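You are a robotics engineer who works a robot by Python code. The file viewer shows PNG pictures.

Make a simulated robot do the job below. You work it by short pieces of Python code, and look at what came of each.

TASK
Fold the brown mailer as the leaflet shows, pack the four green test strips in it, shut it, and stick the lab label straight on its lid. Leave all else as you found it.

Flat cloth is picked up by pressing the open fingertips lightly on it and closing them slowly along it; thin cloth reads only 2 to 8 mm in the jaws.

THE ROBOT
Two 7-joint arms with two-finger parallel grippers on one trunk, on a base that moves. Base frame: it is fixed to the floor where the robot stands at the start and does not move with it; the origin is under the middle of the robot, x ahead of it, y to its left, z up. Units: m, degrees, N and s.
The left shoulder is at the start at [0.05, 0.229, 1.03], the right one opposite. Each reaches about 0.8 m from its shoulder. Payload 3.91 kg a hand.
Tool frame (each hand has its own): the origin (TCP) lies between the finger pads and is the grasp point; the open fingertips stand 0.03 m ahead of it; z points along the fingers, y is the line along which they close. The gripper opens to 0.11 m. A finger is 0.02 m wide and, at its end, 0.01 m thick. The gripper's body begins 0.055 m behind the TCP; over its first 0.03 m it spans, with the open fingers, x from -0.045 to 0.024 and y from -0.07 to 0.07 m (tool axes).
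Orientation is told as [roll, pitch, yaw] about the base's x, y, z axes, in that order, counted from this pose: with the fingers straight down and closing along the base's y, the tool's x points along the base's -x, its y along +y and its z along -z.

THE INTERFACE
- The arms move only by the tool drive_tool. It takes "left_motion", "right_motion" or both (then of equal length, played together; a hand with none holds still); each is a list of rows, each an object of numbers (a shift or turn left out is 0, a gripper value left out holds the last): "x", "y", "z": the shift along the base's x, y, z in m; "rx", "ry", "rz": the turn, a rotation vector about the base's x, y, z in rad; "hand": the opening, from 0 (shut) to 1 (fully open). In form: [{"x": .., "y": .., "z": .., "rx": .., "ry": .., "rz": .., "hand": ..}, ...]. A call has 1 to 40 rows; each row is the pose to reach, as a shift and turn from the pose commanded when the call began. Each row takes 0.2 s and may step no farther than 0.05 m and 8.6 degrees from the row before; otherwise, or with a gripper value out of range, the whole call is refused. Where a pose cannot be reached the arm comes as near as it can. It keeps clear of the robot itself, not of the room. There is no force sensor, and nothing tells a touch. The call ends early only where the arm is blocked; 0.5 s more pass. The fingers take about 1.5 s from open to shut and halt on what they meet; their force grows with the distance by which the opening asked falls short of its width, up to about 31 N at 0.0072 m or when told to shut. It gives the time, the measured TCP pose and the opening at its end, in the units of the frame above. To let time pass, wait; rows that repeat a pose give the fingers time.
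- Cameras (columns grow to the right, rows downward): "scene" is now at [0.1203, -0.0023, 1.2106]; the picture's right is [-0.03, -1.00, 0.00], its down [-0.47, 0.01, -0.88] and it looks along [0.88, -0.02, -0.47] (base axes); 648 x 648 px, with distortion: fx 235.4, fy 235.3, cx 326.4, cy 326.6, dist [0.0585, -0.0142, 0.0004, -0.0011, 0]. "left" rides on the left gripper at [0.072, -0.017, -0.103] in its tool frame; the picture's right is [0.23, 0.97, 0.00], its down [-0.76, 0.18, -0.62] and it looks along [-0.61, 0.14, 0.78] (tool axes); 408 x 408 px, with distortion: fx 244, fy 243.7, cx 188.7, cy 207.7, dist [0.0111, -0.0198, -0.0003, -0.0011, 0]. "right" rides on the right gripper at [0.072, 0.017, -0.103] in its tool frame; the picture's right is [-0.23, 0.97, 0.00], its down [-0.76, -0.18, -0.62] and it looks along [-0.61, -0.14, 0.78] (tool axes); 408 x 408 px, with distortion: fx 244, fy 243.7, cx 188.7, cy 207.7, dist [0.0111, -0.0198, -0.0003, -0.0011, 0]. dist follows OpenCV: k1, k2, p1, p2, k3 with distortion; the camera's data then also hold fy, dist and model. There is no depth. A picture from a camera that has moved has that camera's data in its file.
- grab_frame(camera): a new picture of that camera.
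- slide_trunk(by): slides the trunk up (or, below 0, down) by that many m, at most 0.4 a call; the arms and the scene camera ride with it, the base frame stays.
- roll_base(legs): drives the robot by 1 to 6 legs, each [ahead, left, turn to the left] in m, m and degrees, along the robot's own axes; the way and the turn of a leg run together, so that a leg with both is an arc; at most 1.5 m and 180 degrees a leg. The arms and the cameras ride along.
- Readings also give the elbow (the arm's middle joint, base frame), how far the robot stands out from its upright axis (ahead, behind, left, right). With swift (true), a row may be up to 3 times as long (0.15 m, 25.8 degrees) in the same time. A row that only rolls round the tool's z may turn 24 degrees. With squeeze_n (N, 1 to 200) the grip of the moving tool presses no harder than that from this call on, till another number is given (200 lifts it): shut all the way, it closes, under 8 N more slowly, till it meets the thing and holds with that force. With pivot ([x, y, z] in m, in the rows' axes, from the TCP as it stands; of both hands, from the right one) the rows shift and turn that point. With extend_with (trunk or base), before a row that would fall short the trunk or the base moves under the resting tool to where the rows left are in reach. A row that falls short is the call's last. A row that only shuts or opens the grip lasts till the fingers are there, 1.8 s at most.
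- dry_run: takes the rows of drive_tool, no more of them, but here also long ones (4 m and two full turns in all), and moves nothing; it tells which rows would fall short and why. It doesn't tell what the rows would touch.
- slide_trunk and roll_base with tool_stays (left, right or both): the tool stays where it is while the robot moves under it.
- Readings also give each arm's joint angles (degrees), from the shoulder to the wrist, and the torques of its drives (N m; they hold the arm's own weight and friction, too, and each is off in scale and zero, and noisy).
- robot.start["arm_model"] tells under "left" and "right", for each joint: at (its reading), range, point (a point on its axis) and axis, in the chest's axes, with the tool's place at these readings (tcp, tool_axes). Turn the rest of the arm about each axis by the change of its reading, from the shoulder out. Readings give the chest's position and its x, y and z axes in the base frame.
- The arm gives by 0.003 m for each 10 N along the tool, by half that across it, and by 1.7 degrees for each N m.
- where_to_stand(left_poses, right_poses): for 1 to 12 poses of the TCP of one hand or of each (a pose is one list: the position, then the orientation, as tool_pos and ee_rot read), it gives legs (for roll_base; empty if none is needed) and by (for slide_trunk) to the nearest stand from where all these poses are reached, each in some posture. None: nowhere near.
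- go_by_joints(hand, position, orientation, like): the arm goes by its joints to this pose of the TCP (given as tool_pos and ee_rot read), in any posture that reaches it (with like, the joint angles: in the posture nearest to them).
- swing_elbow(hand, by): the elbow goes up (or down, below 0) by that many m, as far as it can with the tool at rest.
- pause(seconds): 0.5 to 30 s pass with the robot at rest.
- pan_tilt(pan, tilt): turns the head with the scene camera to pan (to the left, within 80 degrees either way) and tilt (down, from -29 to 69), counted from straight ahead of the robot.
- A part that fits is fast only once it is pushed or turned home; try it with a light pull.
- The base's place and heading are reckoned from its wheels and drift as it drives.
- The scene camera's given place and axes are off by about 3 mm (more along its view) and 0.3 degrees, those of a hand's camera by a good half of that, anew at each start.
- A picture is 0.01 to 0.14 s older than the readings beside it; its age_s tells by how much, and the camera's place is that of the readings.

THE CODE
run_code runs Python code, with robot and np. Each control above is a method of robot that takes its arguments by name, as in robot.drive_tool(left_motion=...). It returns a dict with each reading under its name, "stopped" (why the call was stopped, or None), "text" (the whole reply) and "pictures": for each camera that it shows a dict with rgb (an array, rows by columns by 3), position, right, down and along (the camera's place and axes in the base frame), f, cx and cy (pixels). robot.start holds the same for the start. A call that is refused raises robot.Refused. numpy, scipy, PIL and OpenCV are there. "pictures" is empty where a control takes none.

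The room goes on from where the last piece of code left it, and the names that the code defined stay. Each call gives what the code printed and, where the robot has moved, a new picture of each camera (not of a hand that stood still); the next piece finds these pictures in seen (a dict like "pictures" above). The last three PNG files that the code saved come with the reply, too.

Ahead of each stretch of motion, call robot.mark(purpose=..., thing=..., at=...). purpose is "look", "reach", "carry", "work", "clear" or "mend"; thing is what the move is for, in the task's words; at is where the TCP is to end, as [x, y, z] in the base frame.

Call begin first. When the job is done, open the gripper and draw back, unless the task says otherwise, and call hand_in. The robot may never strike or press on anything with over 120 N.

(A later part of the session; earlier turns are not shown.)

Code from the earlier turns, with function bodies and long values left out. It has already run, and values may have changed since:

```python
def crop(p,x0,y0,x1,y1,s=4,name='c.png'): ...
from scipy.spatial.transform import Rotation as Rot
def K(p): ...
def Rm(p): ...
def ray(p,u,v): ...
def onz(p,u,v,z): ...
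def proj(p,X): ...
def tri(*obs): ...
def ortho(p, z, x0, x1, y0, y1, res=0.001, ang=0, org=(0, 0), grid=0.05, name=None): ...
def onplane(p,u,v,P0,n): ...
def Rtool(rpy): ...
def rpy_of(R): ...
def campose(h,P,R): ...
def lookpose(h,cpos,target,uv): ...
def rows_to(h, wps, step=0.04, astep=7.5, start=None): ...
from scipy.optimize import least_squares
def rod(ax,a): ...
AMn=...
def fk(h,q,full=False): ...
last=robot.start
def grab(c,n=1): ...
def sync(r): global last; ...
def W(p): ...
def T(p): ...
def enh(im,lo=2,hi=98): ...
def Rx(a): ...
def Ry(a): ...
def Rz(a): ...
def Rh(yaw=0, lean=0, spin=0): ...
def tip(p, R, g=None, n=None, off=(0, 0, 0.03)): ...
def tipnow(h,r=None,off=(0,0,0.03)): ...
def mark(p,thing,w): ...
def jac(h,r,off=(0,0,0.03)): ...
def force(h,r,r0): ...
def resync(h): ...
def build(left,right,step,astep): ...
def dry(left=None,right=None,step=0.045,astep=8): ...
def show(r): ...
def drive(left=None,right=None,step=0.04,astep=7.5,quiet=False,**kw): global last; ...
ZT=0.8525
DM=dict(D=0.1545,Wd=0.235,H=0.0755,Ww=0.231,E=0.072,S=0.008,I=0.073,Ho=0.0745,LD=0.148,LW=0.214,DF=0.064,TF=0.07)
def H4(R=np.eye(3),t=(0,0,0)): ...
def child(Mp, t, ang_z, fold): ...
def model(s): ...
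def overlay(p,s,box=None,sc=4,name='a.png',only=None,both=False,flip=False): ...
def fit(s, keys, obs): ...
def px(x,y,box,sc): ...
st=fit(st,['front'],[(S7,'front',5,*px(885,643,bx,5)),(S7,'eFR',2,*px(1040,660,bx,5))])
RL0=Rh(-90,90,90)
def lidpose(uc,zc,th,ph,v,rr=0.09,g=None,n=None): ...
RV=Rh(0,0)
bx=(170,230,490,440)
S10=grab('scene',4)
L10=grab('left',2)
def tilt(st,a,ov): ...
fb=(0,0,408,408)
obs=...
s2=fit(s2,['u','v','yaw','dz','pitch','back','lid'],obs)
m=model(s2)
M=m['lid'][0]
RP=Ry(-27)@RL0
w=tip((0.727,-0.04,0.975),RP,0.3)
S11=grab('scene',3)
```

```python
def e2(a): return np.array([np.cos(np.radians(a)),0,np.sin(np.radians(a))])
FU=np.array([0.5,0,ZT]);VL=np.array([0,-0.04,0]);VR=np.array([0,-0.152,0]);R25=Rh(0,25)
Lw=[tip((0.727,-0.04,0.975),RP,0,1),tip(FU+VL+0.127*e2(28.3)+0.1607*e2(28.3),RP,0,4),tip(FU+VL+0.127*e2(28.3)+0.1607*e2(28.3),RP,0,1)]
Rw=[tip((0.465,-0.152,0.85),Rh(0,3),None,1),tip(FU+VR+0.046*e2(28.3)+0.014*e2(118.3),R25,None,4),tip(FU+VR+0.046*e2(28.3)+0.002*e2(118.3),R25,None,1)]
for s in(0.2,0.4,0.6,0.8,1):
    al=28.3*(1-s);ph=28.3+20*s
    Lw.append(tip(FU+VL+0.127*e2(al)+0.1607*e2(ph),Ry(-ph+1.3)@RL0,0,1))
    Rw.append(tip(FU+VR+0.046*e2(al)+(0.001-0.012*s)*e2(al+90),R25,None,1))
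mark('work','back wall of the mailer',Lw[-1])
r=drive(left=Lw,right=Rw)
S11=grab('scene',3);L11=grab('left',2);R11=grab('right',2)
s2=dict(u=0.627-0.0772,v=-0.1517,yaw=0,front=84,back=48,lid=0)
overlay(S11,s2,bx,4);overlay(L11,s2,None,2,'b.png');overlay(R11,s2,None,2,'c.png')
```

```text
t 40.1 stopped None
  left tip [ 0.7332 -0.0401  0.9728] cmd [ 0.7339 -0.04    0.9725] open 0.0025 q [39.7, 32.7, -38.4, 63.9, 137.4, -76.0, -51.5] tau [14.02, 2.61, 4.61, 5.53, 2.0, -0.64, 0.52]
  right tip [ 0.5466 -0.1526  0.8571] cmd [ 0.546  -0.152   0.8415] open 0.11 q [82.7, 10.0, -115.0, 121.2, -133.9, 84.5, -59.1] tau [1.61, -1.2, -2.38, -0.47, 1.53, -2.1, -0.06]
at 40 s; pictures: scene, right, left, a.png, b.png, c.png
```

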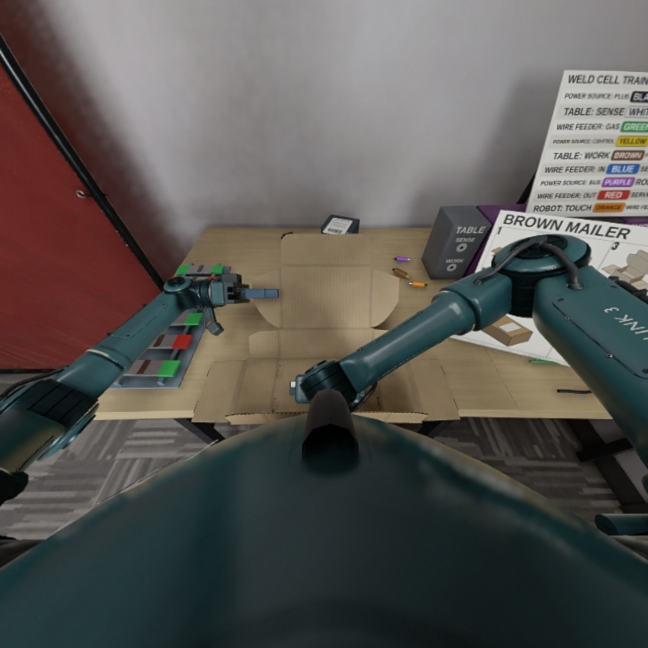

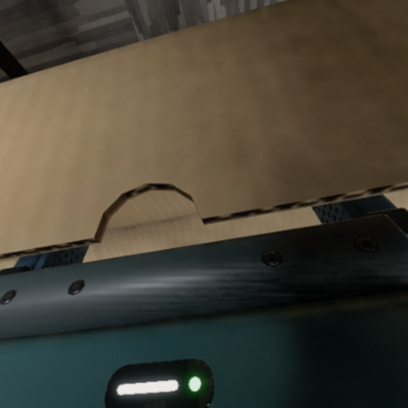

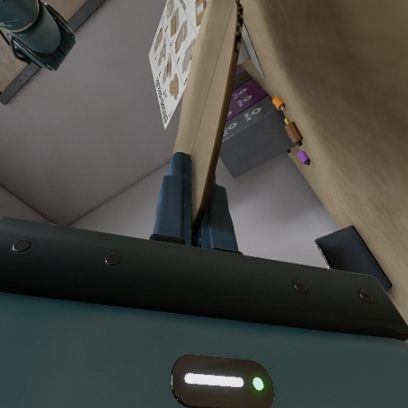

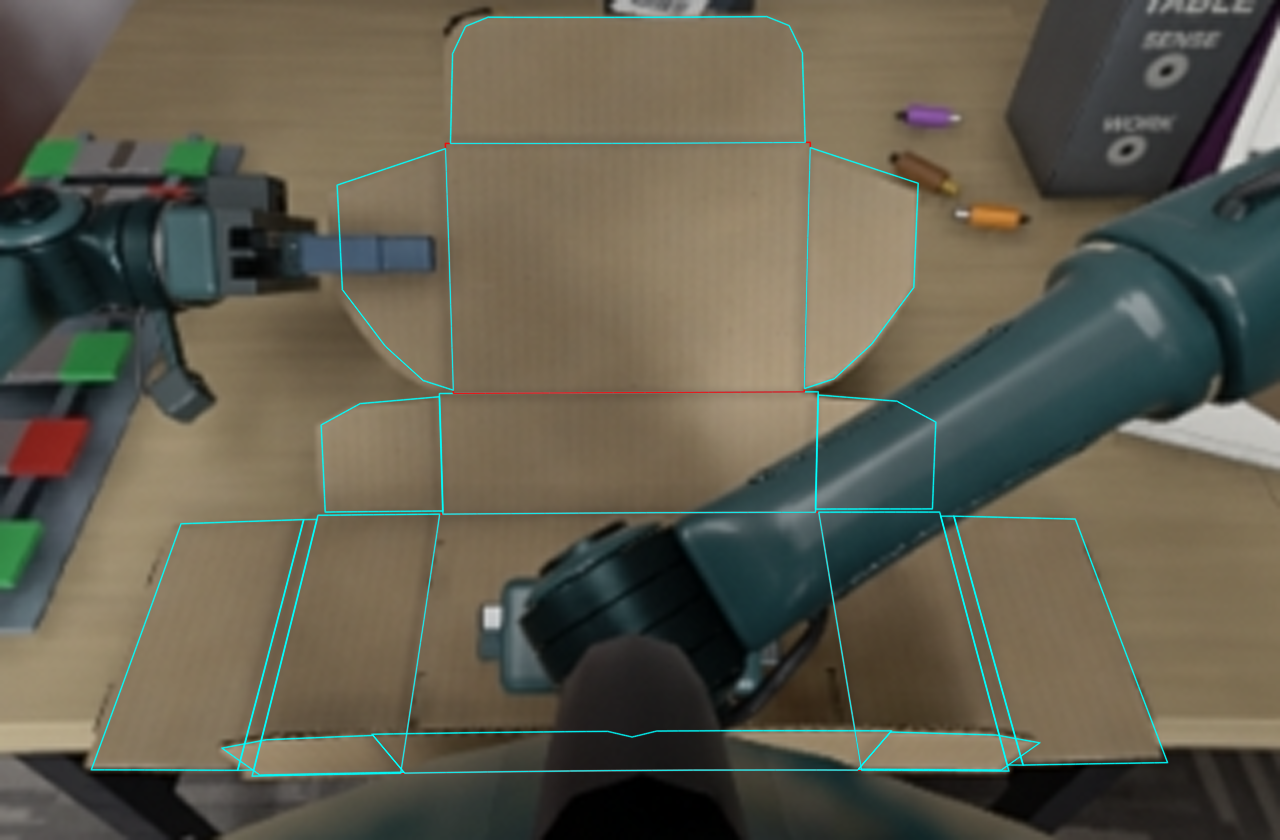

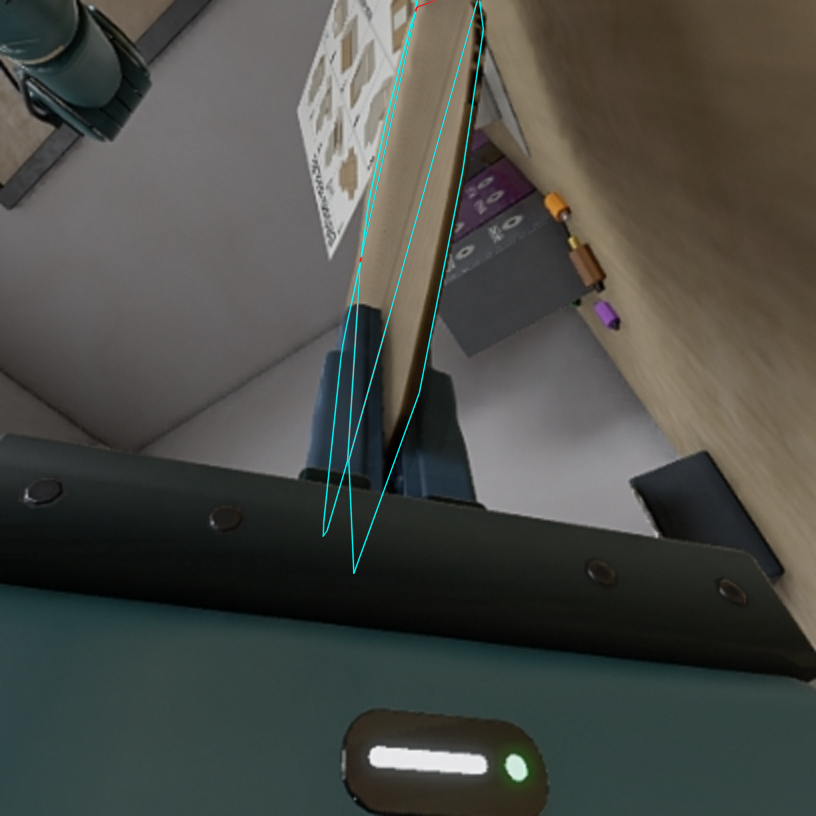

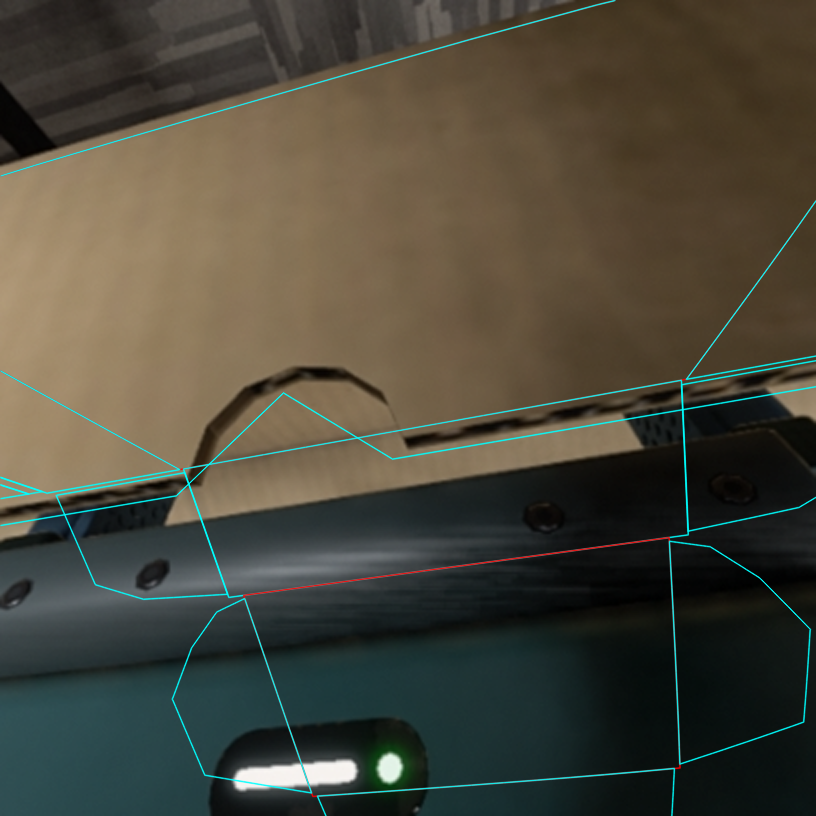

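```python
def chest(r=None):
    r=r or last;return np.array(r['chest position']),np.array(r['chest axes']).T
def ik(h,P,R,q0,ez=None,r=None):
    c,C=chest(r);Pc=C.T@(P-c);Rc=C.T@R;rng=AMn[h]['rng'];q0=np.clip(q0,rng[:,0]+.01,rng[:,1]-.01)
    def f(q):
        p,Rq,pts,_=fk(h,q,True)
        e=[(p-Pc)*1000,Rot.from_matrix(Rq@Rc.T).as_rotvec()*300,(q-q0)*0.01]
        if ez is not None:e.append([(pts[3][2]+c[2]-ez)*100])
        return np.concatenate(e)
    o=least_squares(f,q0,bounds=(rng[:,0],rng[:,1]));p,Rq,pts,_=fk(h,o.x,True)
    return o.x,np.linalg.norm(o.fun[:6]),T(pts@C.T+c)
w=tip((0.546,-0.152,0.857),Rh(0,33));q=np.array(last['right_joint angles'])
for ez in(1.15,1.1,1.05,1.0,0.97):
    q,e,pts=ik('right',w[0],w[1],q,ez);print(ez,q.round(),round(e,1),pts[3],pts[5])
print(T(last['right_elbow']),T(last['left_elbow']))
BC=np.array([0.627,-0.04,ZT])
def lidw(th,ph,n=None):return tip(BC+0.0755*e2(th)+0.0852*e2(ph),Ry(-ph+1.3)@RL0,0,n)
dry(left=[lidw(a,b) for a,b in[(62,62),(76,76),(90,89),(105,102),(120,114),(135,126)]])
```

```text
1.15 [  82.    7. -119.  123. -141.   89.  -53.] 0.0 [ 0.5571 -0.3997  1.1506] [ 0.4261 -0.152   1.0415]
1.1 [  72.   12. -110.  123. -147.   96.  -62.] 0.0 [ 0.5418 -0.4231  1.1006] [ 0.4261 -0.152   1.0415]
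1.05 [  61.   15. -101.  123. -155.  101.  -73.] 0.0 [ 0.5162 -0.4387  1.0506] [ 0.4261 -0.152   1.0415]
1.0 [  49.   16.  -91.  123. -164.  106.  -85.] 0.0 [ 0.4788 -0.4451  1.0006] [ 0.4261 -0.152   1.0415]
0.97 [  48.   16.  -91.  123. -164.  106.  -85.] 0.3 [ 0.4783 -0.445   1.    ] [ 0.4263 -0.1519  1.0417]
[ 0.5573 -0.4148  1.1533] [0.4395 0.2372 1.0049]
12 every row is in reach
at 40 s; pictures: scene
```

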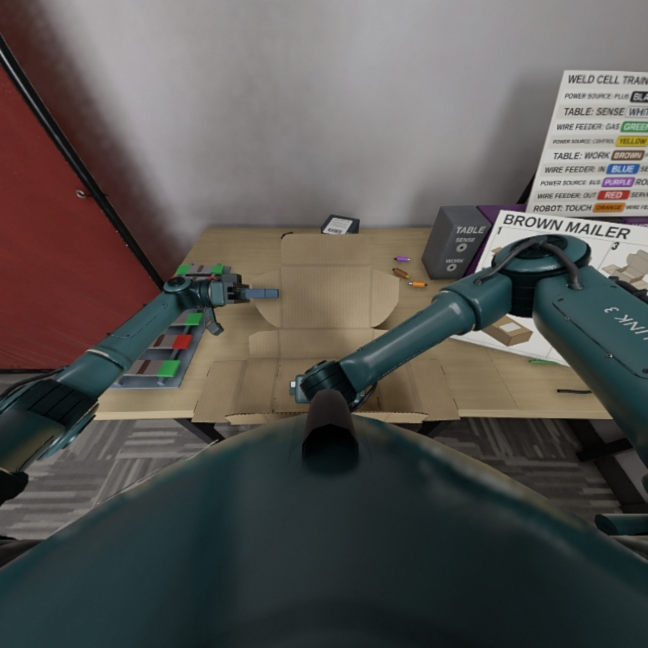

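```python
mark('work','back wall of the mailer',lidw(133,123))
r=robot.swing_elbow(hand='right',by=-0.11);last=r;show(r);print(T(r['right_elbow']))
R33=Rh(0,33)
r=drive(left=[lidw(a,b) for a,b in[(62,62),(76,76),(90,89),(103,100)]],right=[tip((0.5369,-0.152,0.838),R33,None,5,off=(0.01,0,0.03))],astep=6)
print(T(r['right_elbow']))
S12=grab('scene',3);L12=grab('left',2)
s2=dict(u=0.627-0.0772,v=-0.1517,yaw=0,front=84,back=103,lid=-3)
overlay(S12,s2,bx,4);overlay(L12,s2,None,2,'b.png')
```

```text
t 41.2 stopped None
  left tip [ 0.731  -0.0398  0.9737] cmd [ 0.7339 -0.04    0.9725] open 0.0025 q [39.5, 33.1, -38.3, 64.7, 137.3, -75.5, -51.5] tau [14.47, 1.7, 4.85, 5.2, 2.04, -0.44, 0.42]
  right tip [ 0.5467 -0.1527  0.8572] cmd [ 0.546  -0.152   0.8415] open 0.11 q [59.7, 16.2, -95.5, 121.2, -147.4, 99.8, -77.6] tau [1.69, 0.26, -1.4, -2.06, 1.43, -1.83, -0.22]
[ 0.5123 -0.4461  1.046 ]
t 43.8 stopped None
  left tip [ 0.5957 -0.0384  1.01  ] cmd [ 0.5952 -0.04    1.01  ] open 0.0025 q [10.7, 44.9, -19.6, 105.1, 133.0, -64.7, -91.7] tau [9.98, 4.41, 4.41, 6.96, 2.52, -0.66, 0.28]
  right tip [ 0.5454 -0.1525  0.858 ] cmd [ 0.5453 -0.152   0.8434] open 0.11 q [66.2, 13.2, -106.5, 123.4, -152.7, 99.7, -67.2] tau [1.3, -0.72, -1.55, -1.74, 2.18, -2.21, 0.11]
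[ 0.5301 -0.4311  1.0747]
at 44 s; pictures: scene, right, left, a.png, b.png
```

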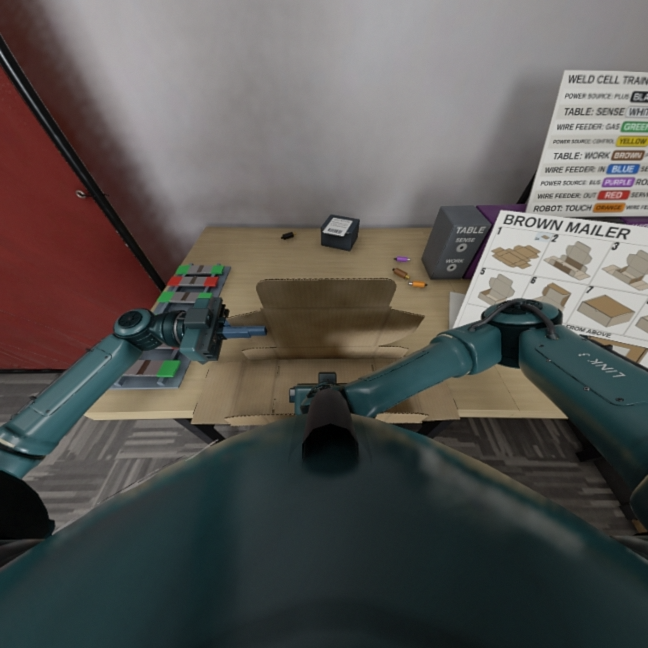

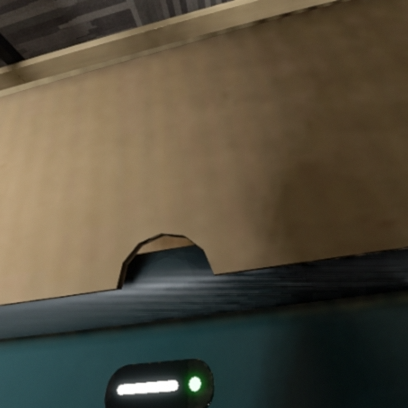

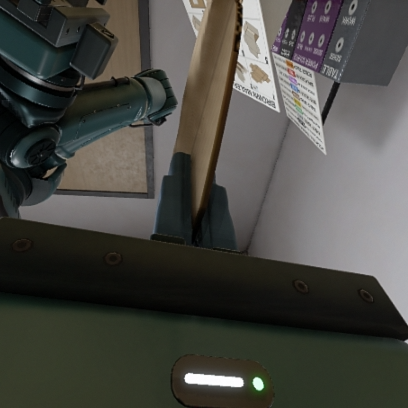

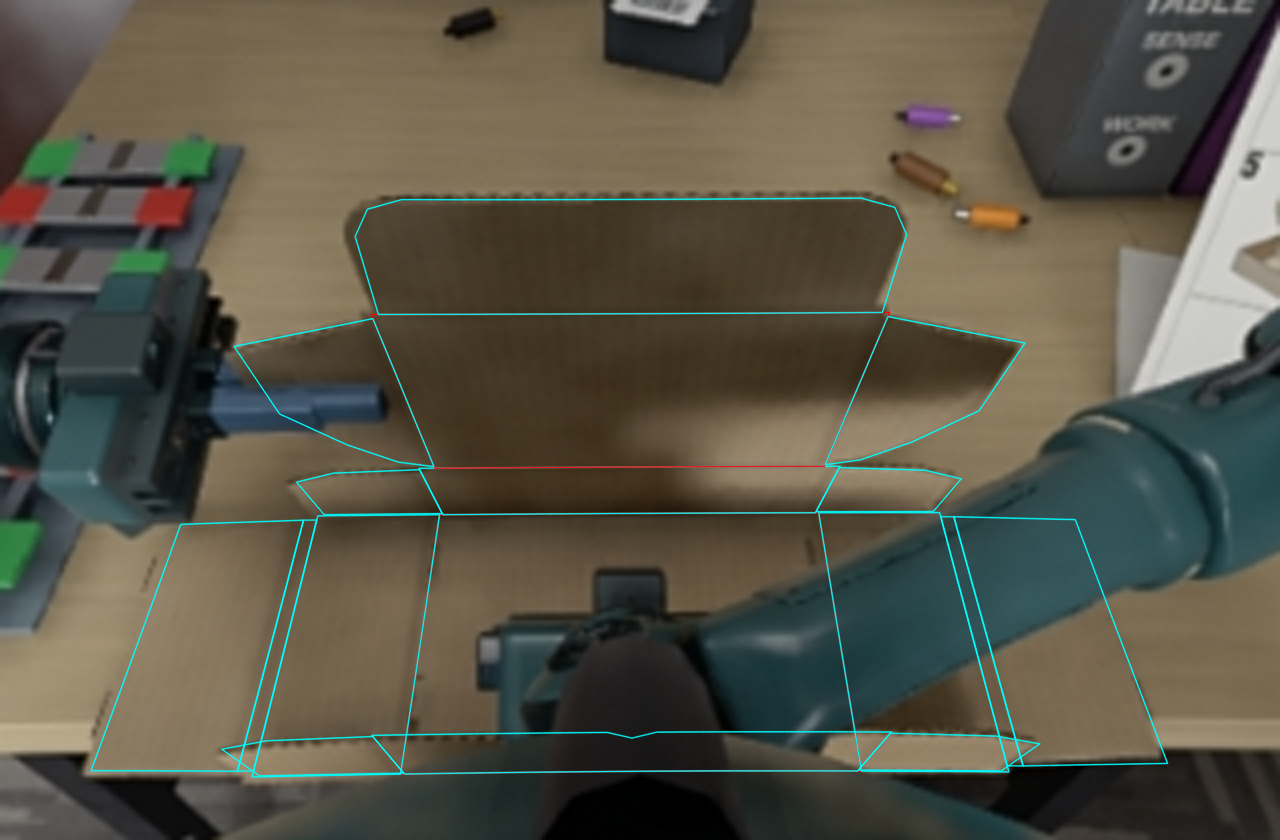

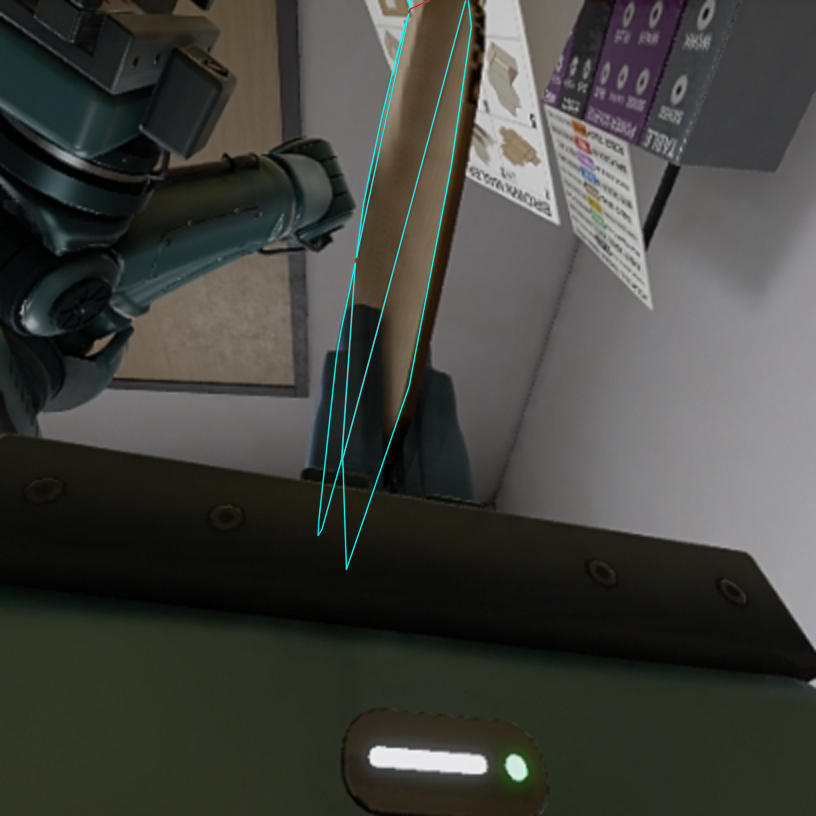

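```python
r=drive(left=[lidw(a,b,2) for a,b in[(115,107),(126,113),(136,118)]],astep=6)
S12=grab('scene',3);L12=grab('left',2)
s2=dict(u=0.627-0.0772,v=-0.1517,yaw=0,front=80,back=136,lid=-18)
overlay(S12,s2,bx,4);overlay(L12,s2,None,2,'b.png')
```

```text
t 45.5 stopped None
  left tip [ 0.5371 -0.0385  0.9852] cmd [ 0.5327 -0.04    0.9802] open 0.0025 q [-5.6, 45.0, -11.9, 113.8, 130.7, -63.3, -113.8] tau [1.82, 6.6, -0.15, 6.42, 0.57, -2.64, 0.32]
  right tip [ 0.5442 -0.1512  0.858 ] cmd [ 0.5453 -0.152   0.8434] open 0.11 q [66.9, 13.1, -107.2, 123.5, -152.2, 99.0, -67.0] tau [3.23, 1.26, -1.24, -2.17, 2.18, -1.77, 0.33]
at 45 s; pictures: scene, left, a.png, b.png
```

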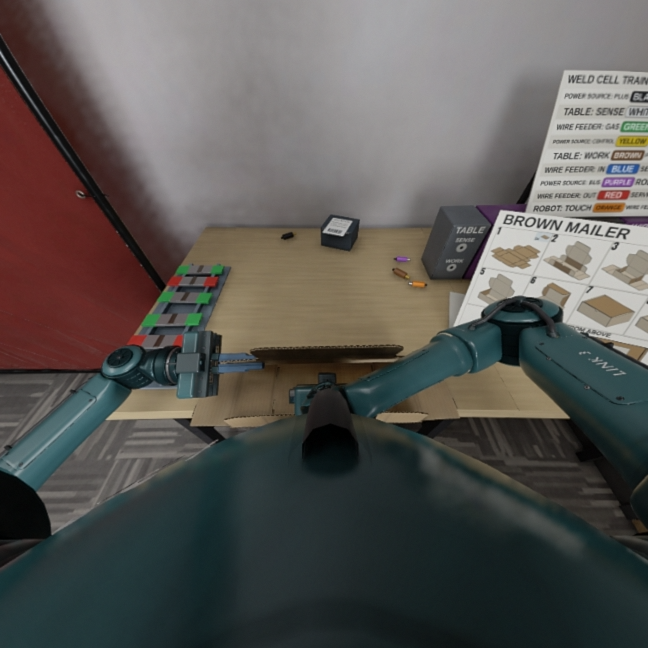

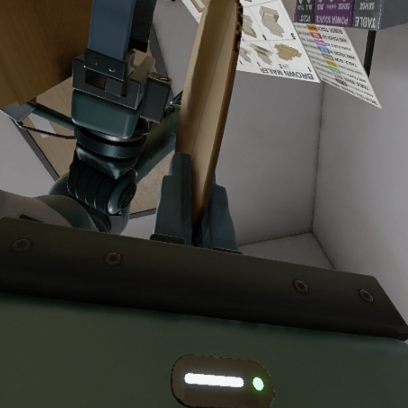

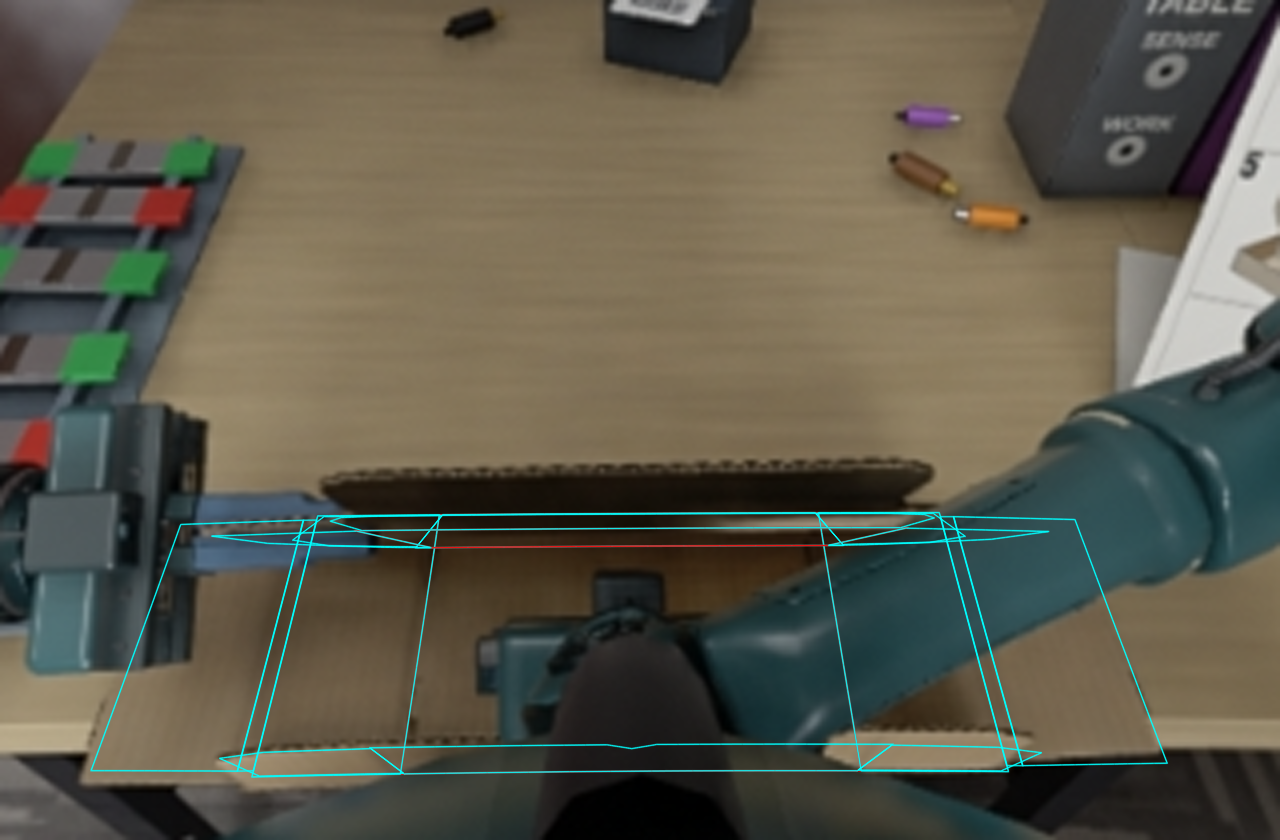

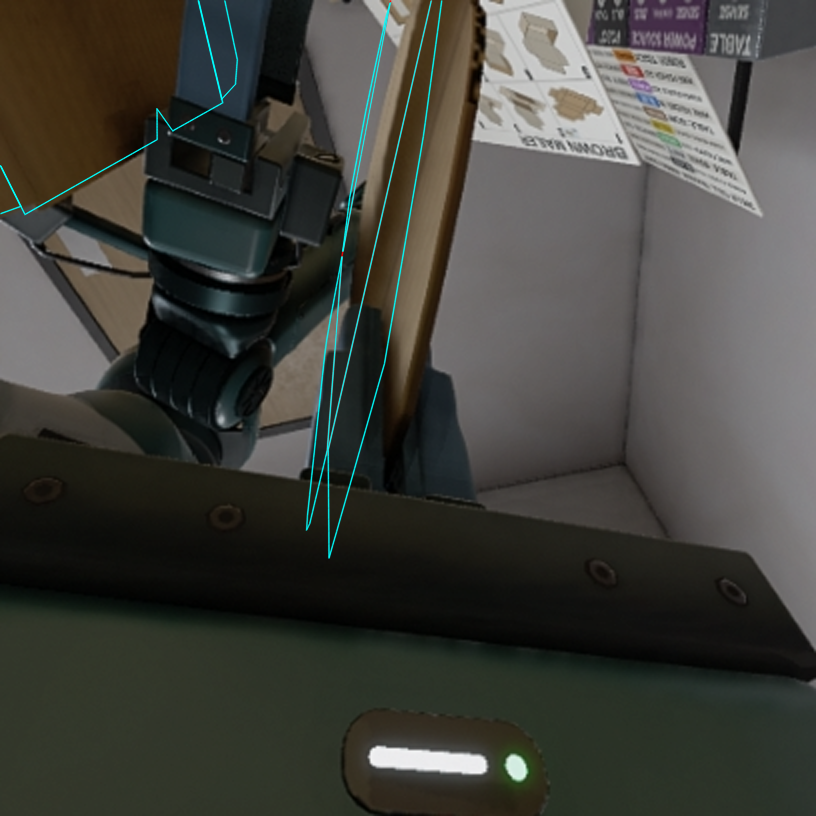

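```python
mark('work','back wall of the mailer',lidw(88,85))
BC[0]=0.625
r=drive(left=[lidw(a,b) for a,b in[(118,108),(102,96),(88,85)]],astep=7)
mark('clear','lid of the mailer',lidw(88,85))
r=drive(left=[(None,None,0.5)])
S12=grab('scene',3);L12=grab('left',2)
s2=dict(u=0.627-0.0772,v=-0.1517,yaw=0,front=80,back=88,lid=-3)
overlay(S12,s2,bx,4);overlay(L12,s2,None,2,'b.png')
```

```text
t 47.1 stopped None
  left tip [ 0.6343 -0.0388  1.0127] cmd [ 0.6351 -0.04    1.0128] open 0.0025 q [20.4, 43.5, -25.8, 96.6, 134.9, -66.2, -77.4] tau [11.9, 4.27, 6.0, 7.09, 2.58, 0.03, 0.39]
  right tip [ 0.5443 -0.1524  0.8578] cmd [ 0.5453 -0.152   0.8434] open 0.11 q [66.9, 13.0, -107.0, 123.3, -152.1, 99.4, -66.5] tau [1.23, 0.22, -1.85, -1.29, 2.09, -2.3, -0.02]
t 48.9 stopped None
  left tip [ 0.6362 -0.0399  1.0132] cmd [ 0.6351 -0.04    1.0128] open 0.0553 q [21.2, 43.3, -26.3, 96.1, 134.6, -66.7, -76.8] tau [10.03, 5.07, 4.28, 3.52, 0.82, 0.07, 0.04]
  right tip [ 0.5443 -0.1524  0.8575] cmd [ 0.5453 -0.152   0.8434] open 0.11 q [66.9, 13.0, -107.0, 123.2, -152.2, 99.4, -66.5] tau [1.48, 0.13, -1.85, -0.88, 2.37, -1.96, 0.02]
at 49 s; pictures: scene, left, a.png, b.png
```

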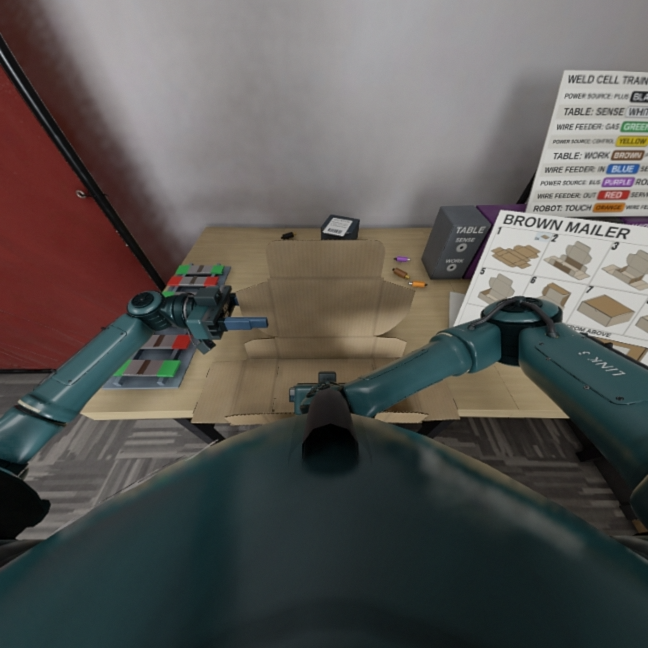

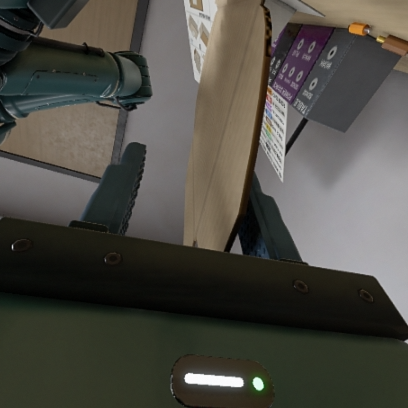

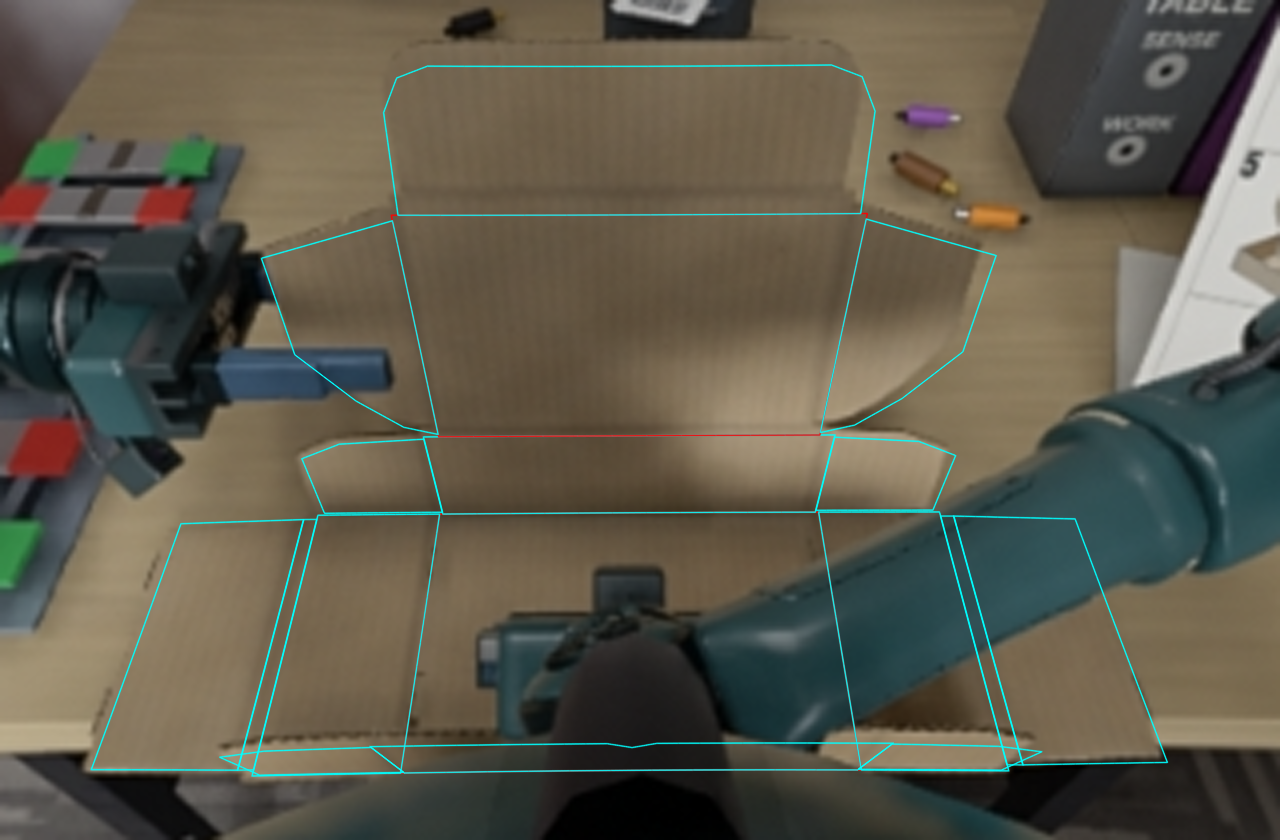

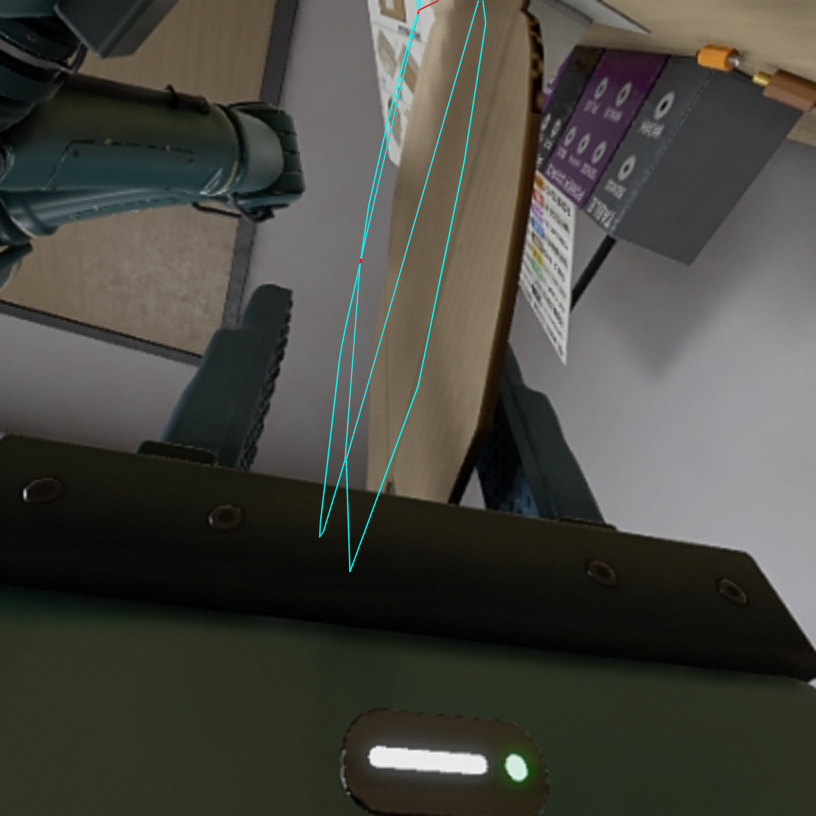

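```python
RE=Rh(-90,50,90);R10_=Rh(0,8)
w=tip((0.645,0.055,0.89),RE,0)
mark('reach','back left ear of the mailer',w)
r=drive(left=[tip((0.645,0.045,1.012),Ry(-83.7)@RL0,0.5,3),tip((0.655,0.06,0.97),Ry(-40)@Rh(-90,70,90),0,6),tip((0.645,0.055,0.89),RE,0,6)],
  right=[tip((0.523,-0.152,0.840),R33,None,3,off=(0.01,0,0.03)),tip((0.525,-0.152,0.862),Rh(0,30),None,2,off=(0.01,0,0.03)),tip((0.54,-0.19,0.864),R10_,None,5),tip((0.54,-0.19,0.839),R10_,None,3)],astep=8)
S13=grab('scene',4);L13=grab('left',2);R13=grab('right',2)
st=dict(u=0.54,v=-0.151,yaw=0,front=84,back=84,lid=-5)
overlay(S13,st,bx,4);overlay(L13,st,None,2,'b.png');overlay(R13,st,None,2,'c.png')
```

```text
t 53.0 stopped None
  left tip [0.6448 0.0555 0.8899] cmd [0.645 0.055 0.89 ] open 0.0 q [38.1, 59.4, -51.0, 92.7, 114.8, -65.5, 12.1] tau [10.44, 7.12, 5.66, 2.51, 0.61, 0.21, 0.09]
  right tip [ 0.5404 -0.1898  0.853 ] cmd [ 0.54  -0.19   0.839] open 0.11 q [75.4, 23.6, -102.3, 119.0, -118.9, 82.3, -80.5] tau [1.73, -0.57, -2.58, -1.12, 0.4, -1.27, -0.25]
at 53 s; pictures: scene, right, left, a.png, b.png, c.png
```

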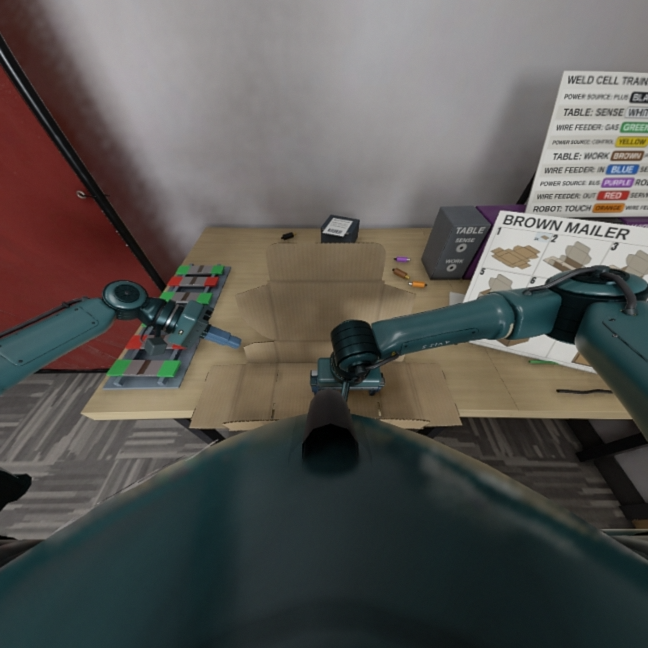

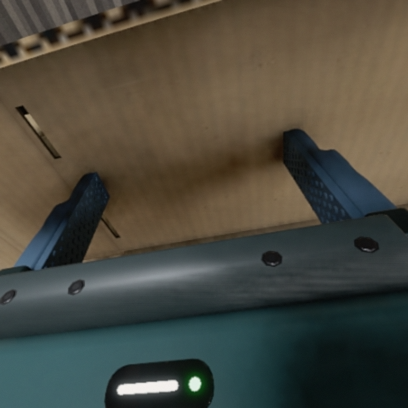

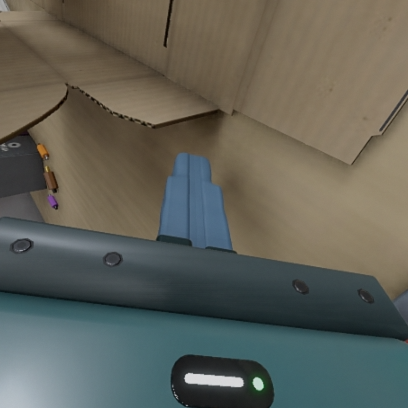

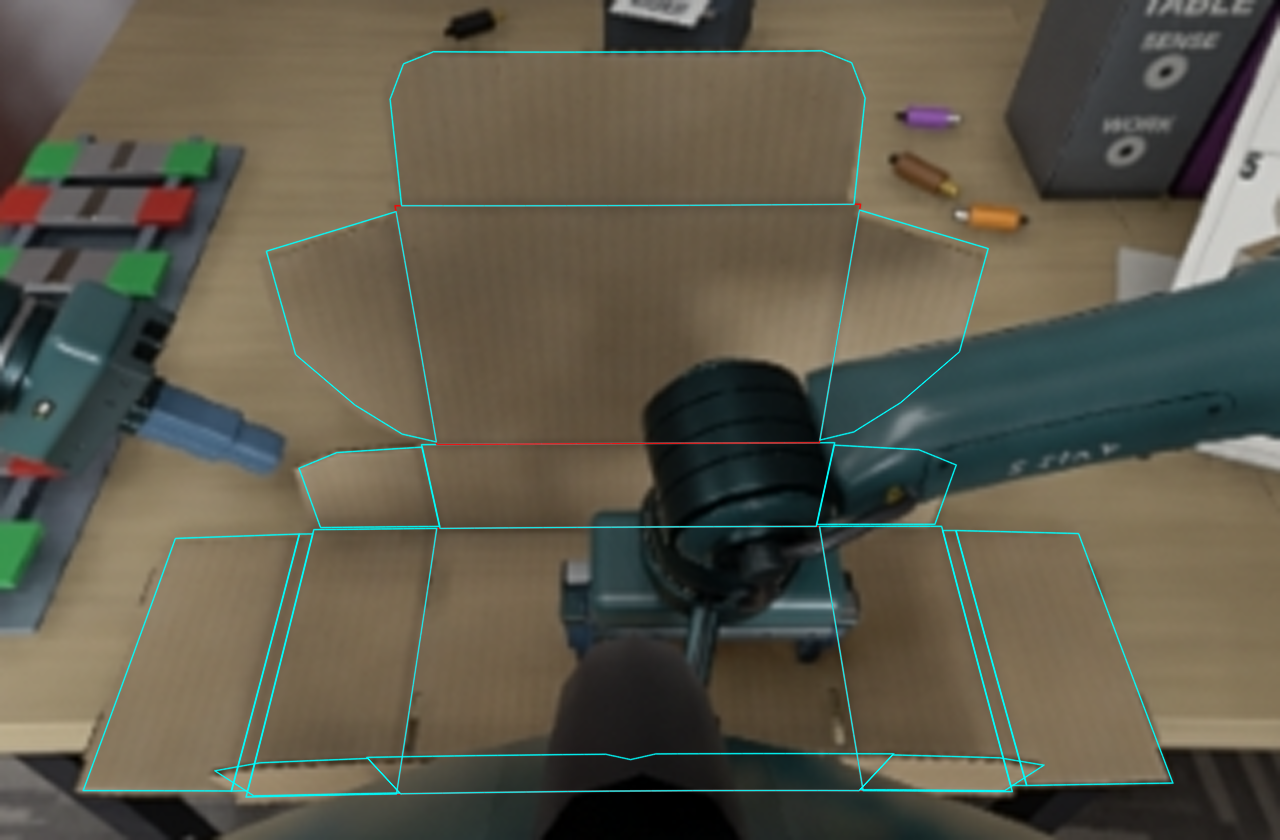

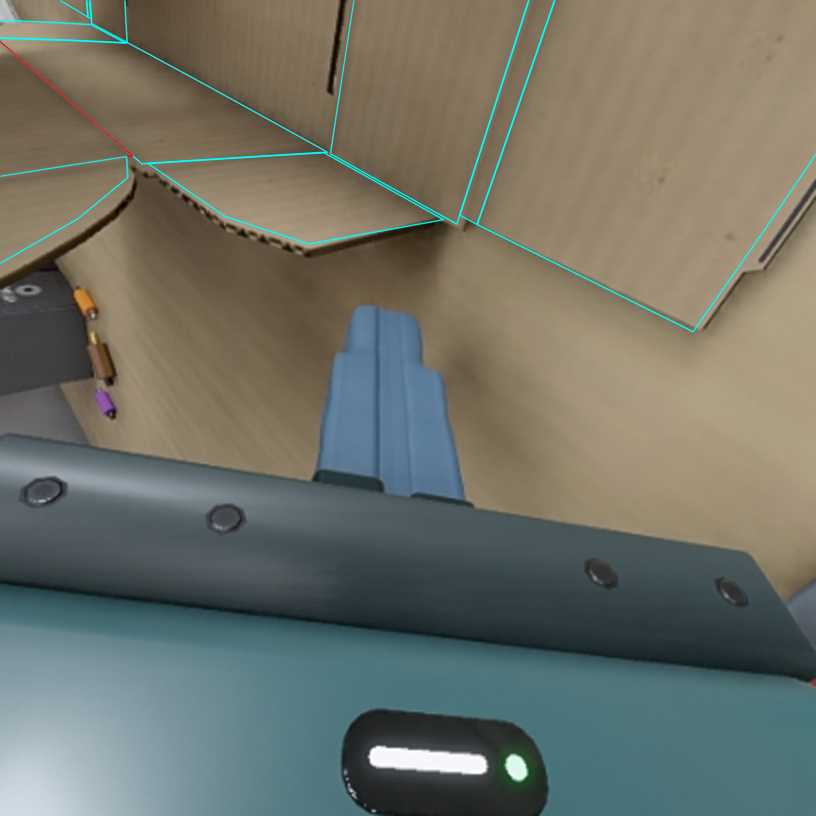

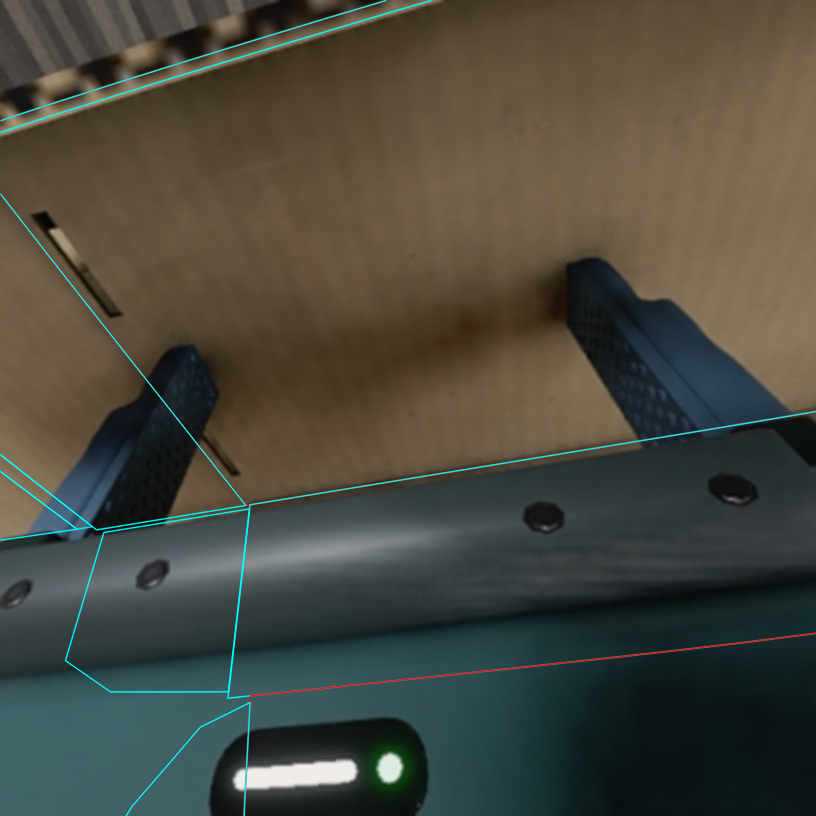

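```python
def BX(x,y,z,s=None):
    s=s or st;return np.array([s['u'],s['v'],ZT])+Rz(s['yaw'])@np.array([x,y,z])
def earpt(a,sx,sy,r=0.052,z=0.035):
    a=np.radians(a);sup=0.003+0.01*abs(np.cos(a))+0.0064*abs(np.sin(a))
    return BX(sx*(0.0805-r*np.sin(a)+sup*np.cos(a)),sy*(0.1155+r*np.cos(a)+sup*np.sin(a)),z)
wl=[tip(earpt(-8,1,1),RE,0,2)]+[tip(earpt(a,1,1),RE,0,1) for a in range(10,151,14)]
mark('work','back left ear of the mailer',wl[-1])
r=drive(left=wl)
L14=grab('left',2);S14=grab('scene',3)
s2=dict(st,eBL=148,back=83)
overlay(S14,s2,bx,4);overlay(L14,s2,None,2,'b.png')
```

```text
t 56.0 stopped None
  left tip [ 0.5807 -0.0744  0.889 ] cmd [ 0.5816 -0.0731  0.8875] open 0.0 q [36.8, 53.5, -58.9, 112.8, 95.4, -51.0, 37.5] tau [9.39, 2.95, 4.41, 2.96, 0.31, 0.6, 0.1]
  right tip [ 0.5415 -0.1907  0.8554] cmd [ 0.54  -0.19   0.839] open 0.11 q [75.3, 23.6, -102.2, 118.9, -119.1, 82.5, -79.7] tau [0.62, -1.49, -2.91, 0.7, 0.8, -1.67, -0.81]
at 56 s; pictures: scene, left, a.png, b.png
```

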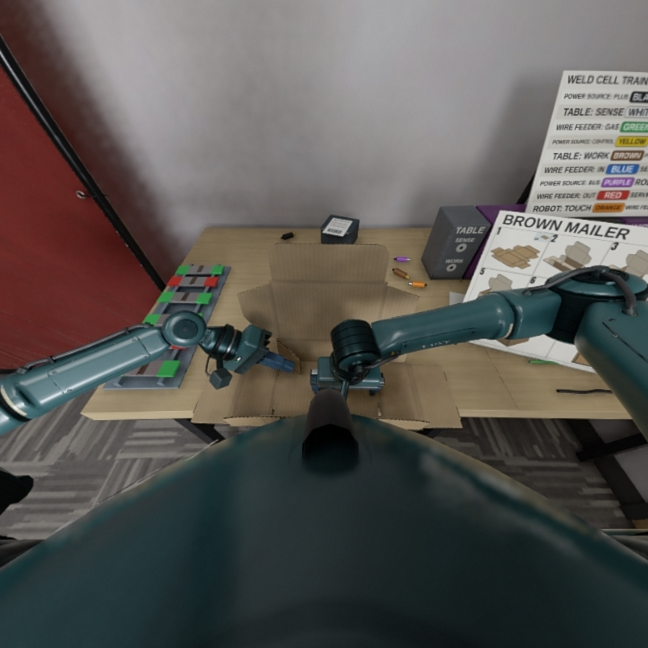

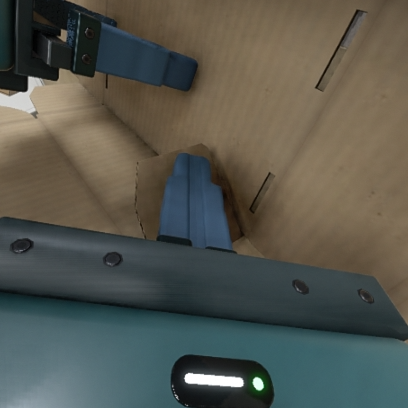

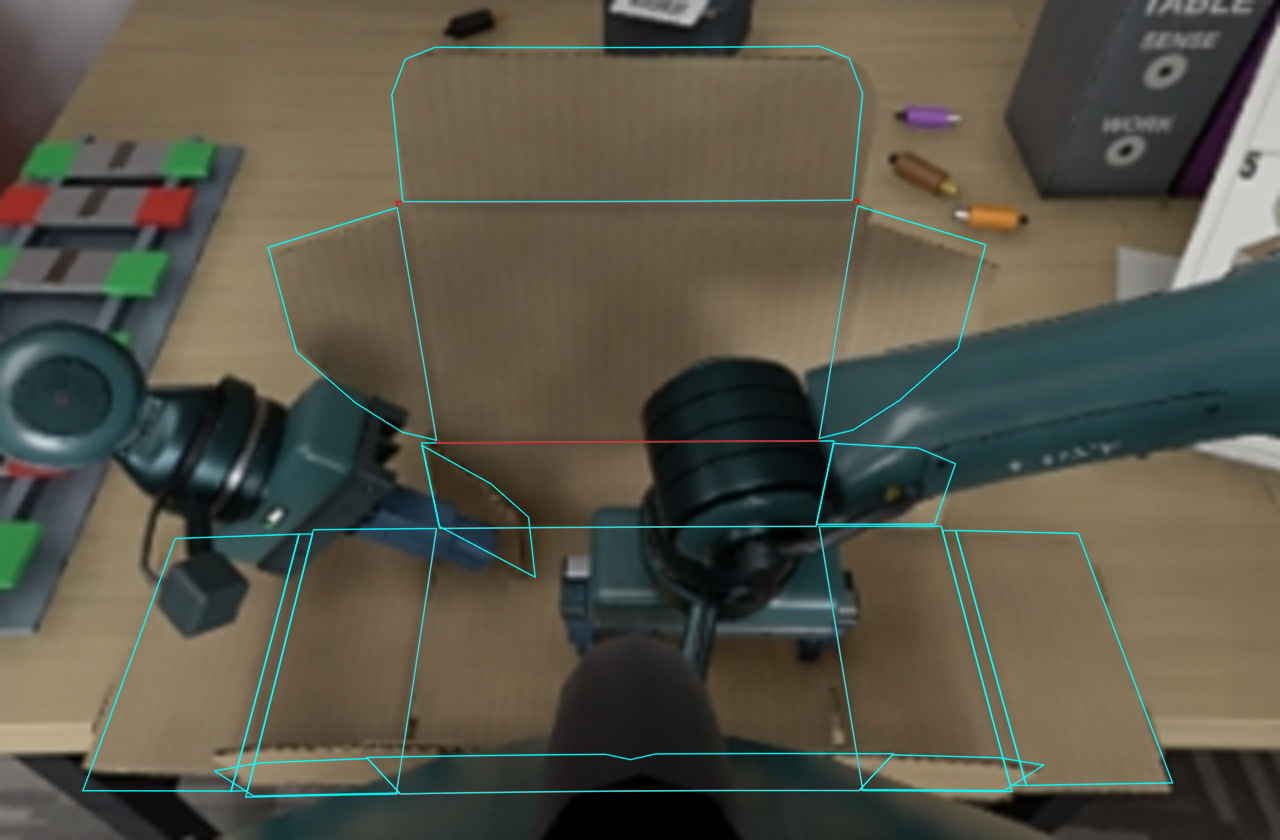

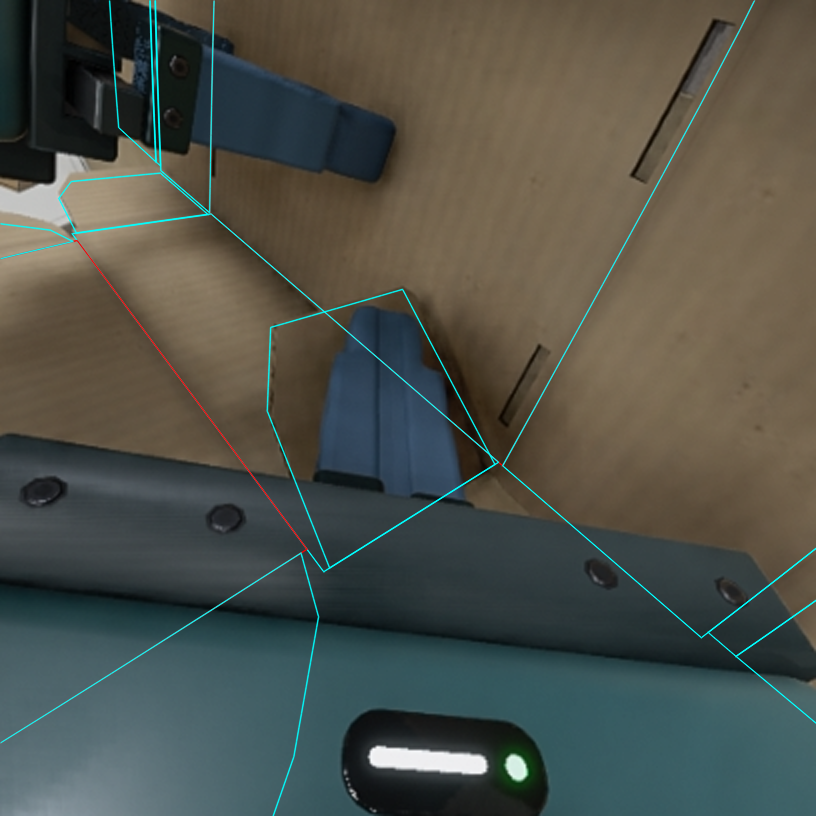

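```python
st.update(yaw=-2.0,u=0.542,v=-0.151)
wl=[tip(earpt(125,1,1),RE,0,1),tip(earpt(100,1,1),RE,0,1),tip(BX(0.02,0.15,0.037),RE,0,1),tip(BX(-0.045,0.208,0.037),RE,0,2),tip(BX(-0.10,0.208,0.037),RE,0,2)]
mark('reach','front left ear of the mailer',wl[-1])
r=drive(left=wl)
L14=grab('left',2);S14=grab('scene',3)
s2=dict(st,eBL=92,back=83)
overlay(S14,s2,bx,4);overlay(L14,s2,None,2,'b.png')
```

```text
t 57.9 stopped None
  left tip [0.4476 0.0618 0.8911] cmd [0.4493 0.0604 0.8895] open 0.0 q [11.9, 94.0, -54.8, 129.2, 130.7, -35.1, -5.6] tau [4.52, 8.81, 3.63, 1.93, 0.32, -0.1, 0.09]
  right tip [ 0.5414 -0.1906  0.8554] cmd [ 0.54  -0.19   0.839] open 0.11 q [75.3, 23.6, -102.2, 118.9, -119.1, 82.6, -79.6] tau [1.16, -1.23, -2.78, 0.64, 0.94, -1.55, -0.78]
at 58 s; pictures: scene, left, a.png, b.png
```

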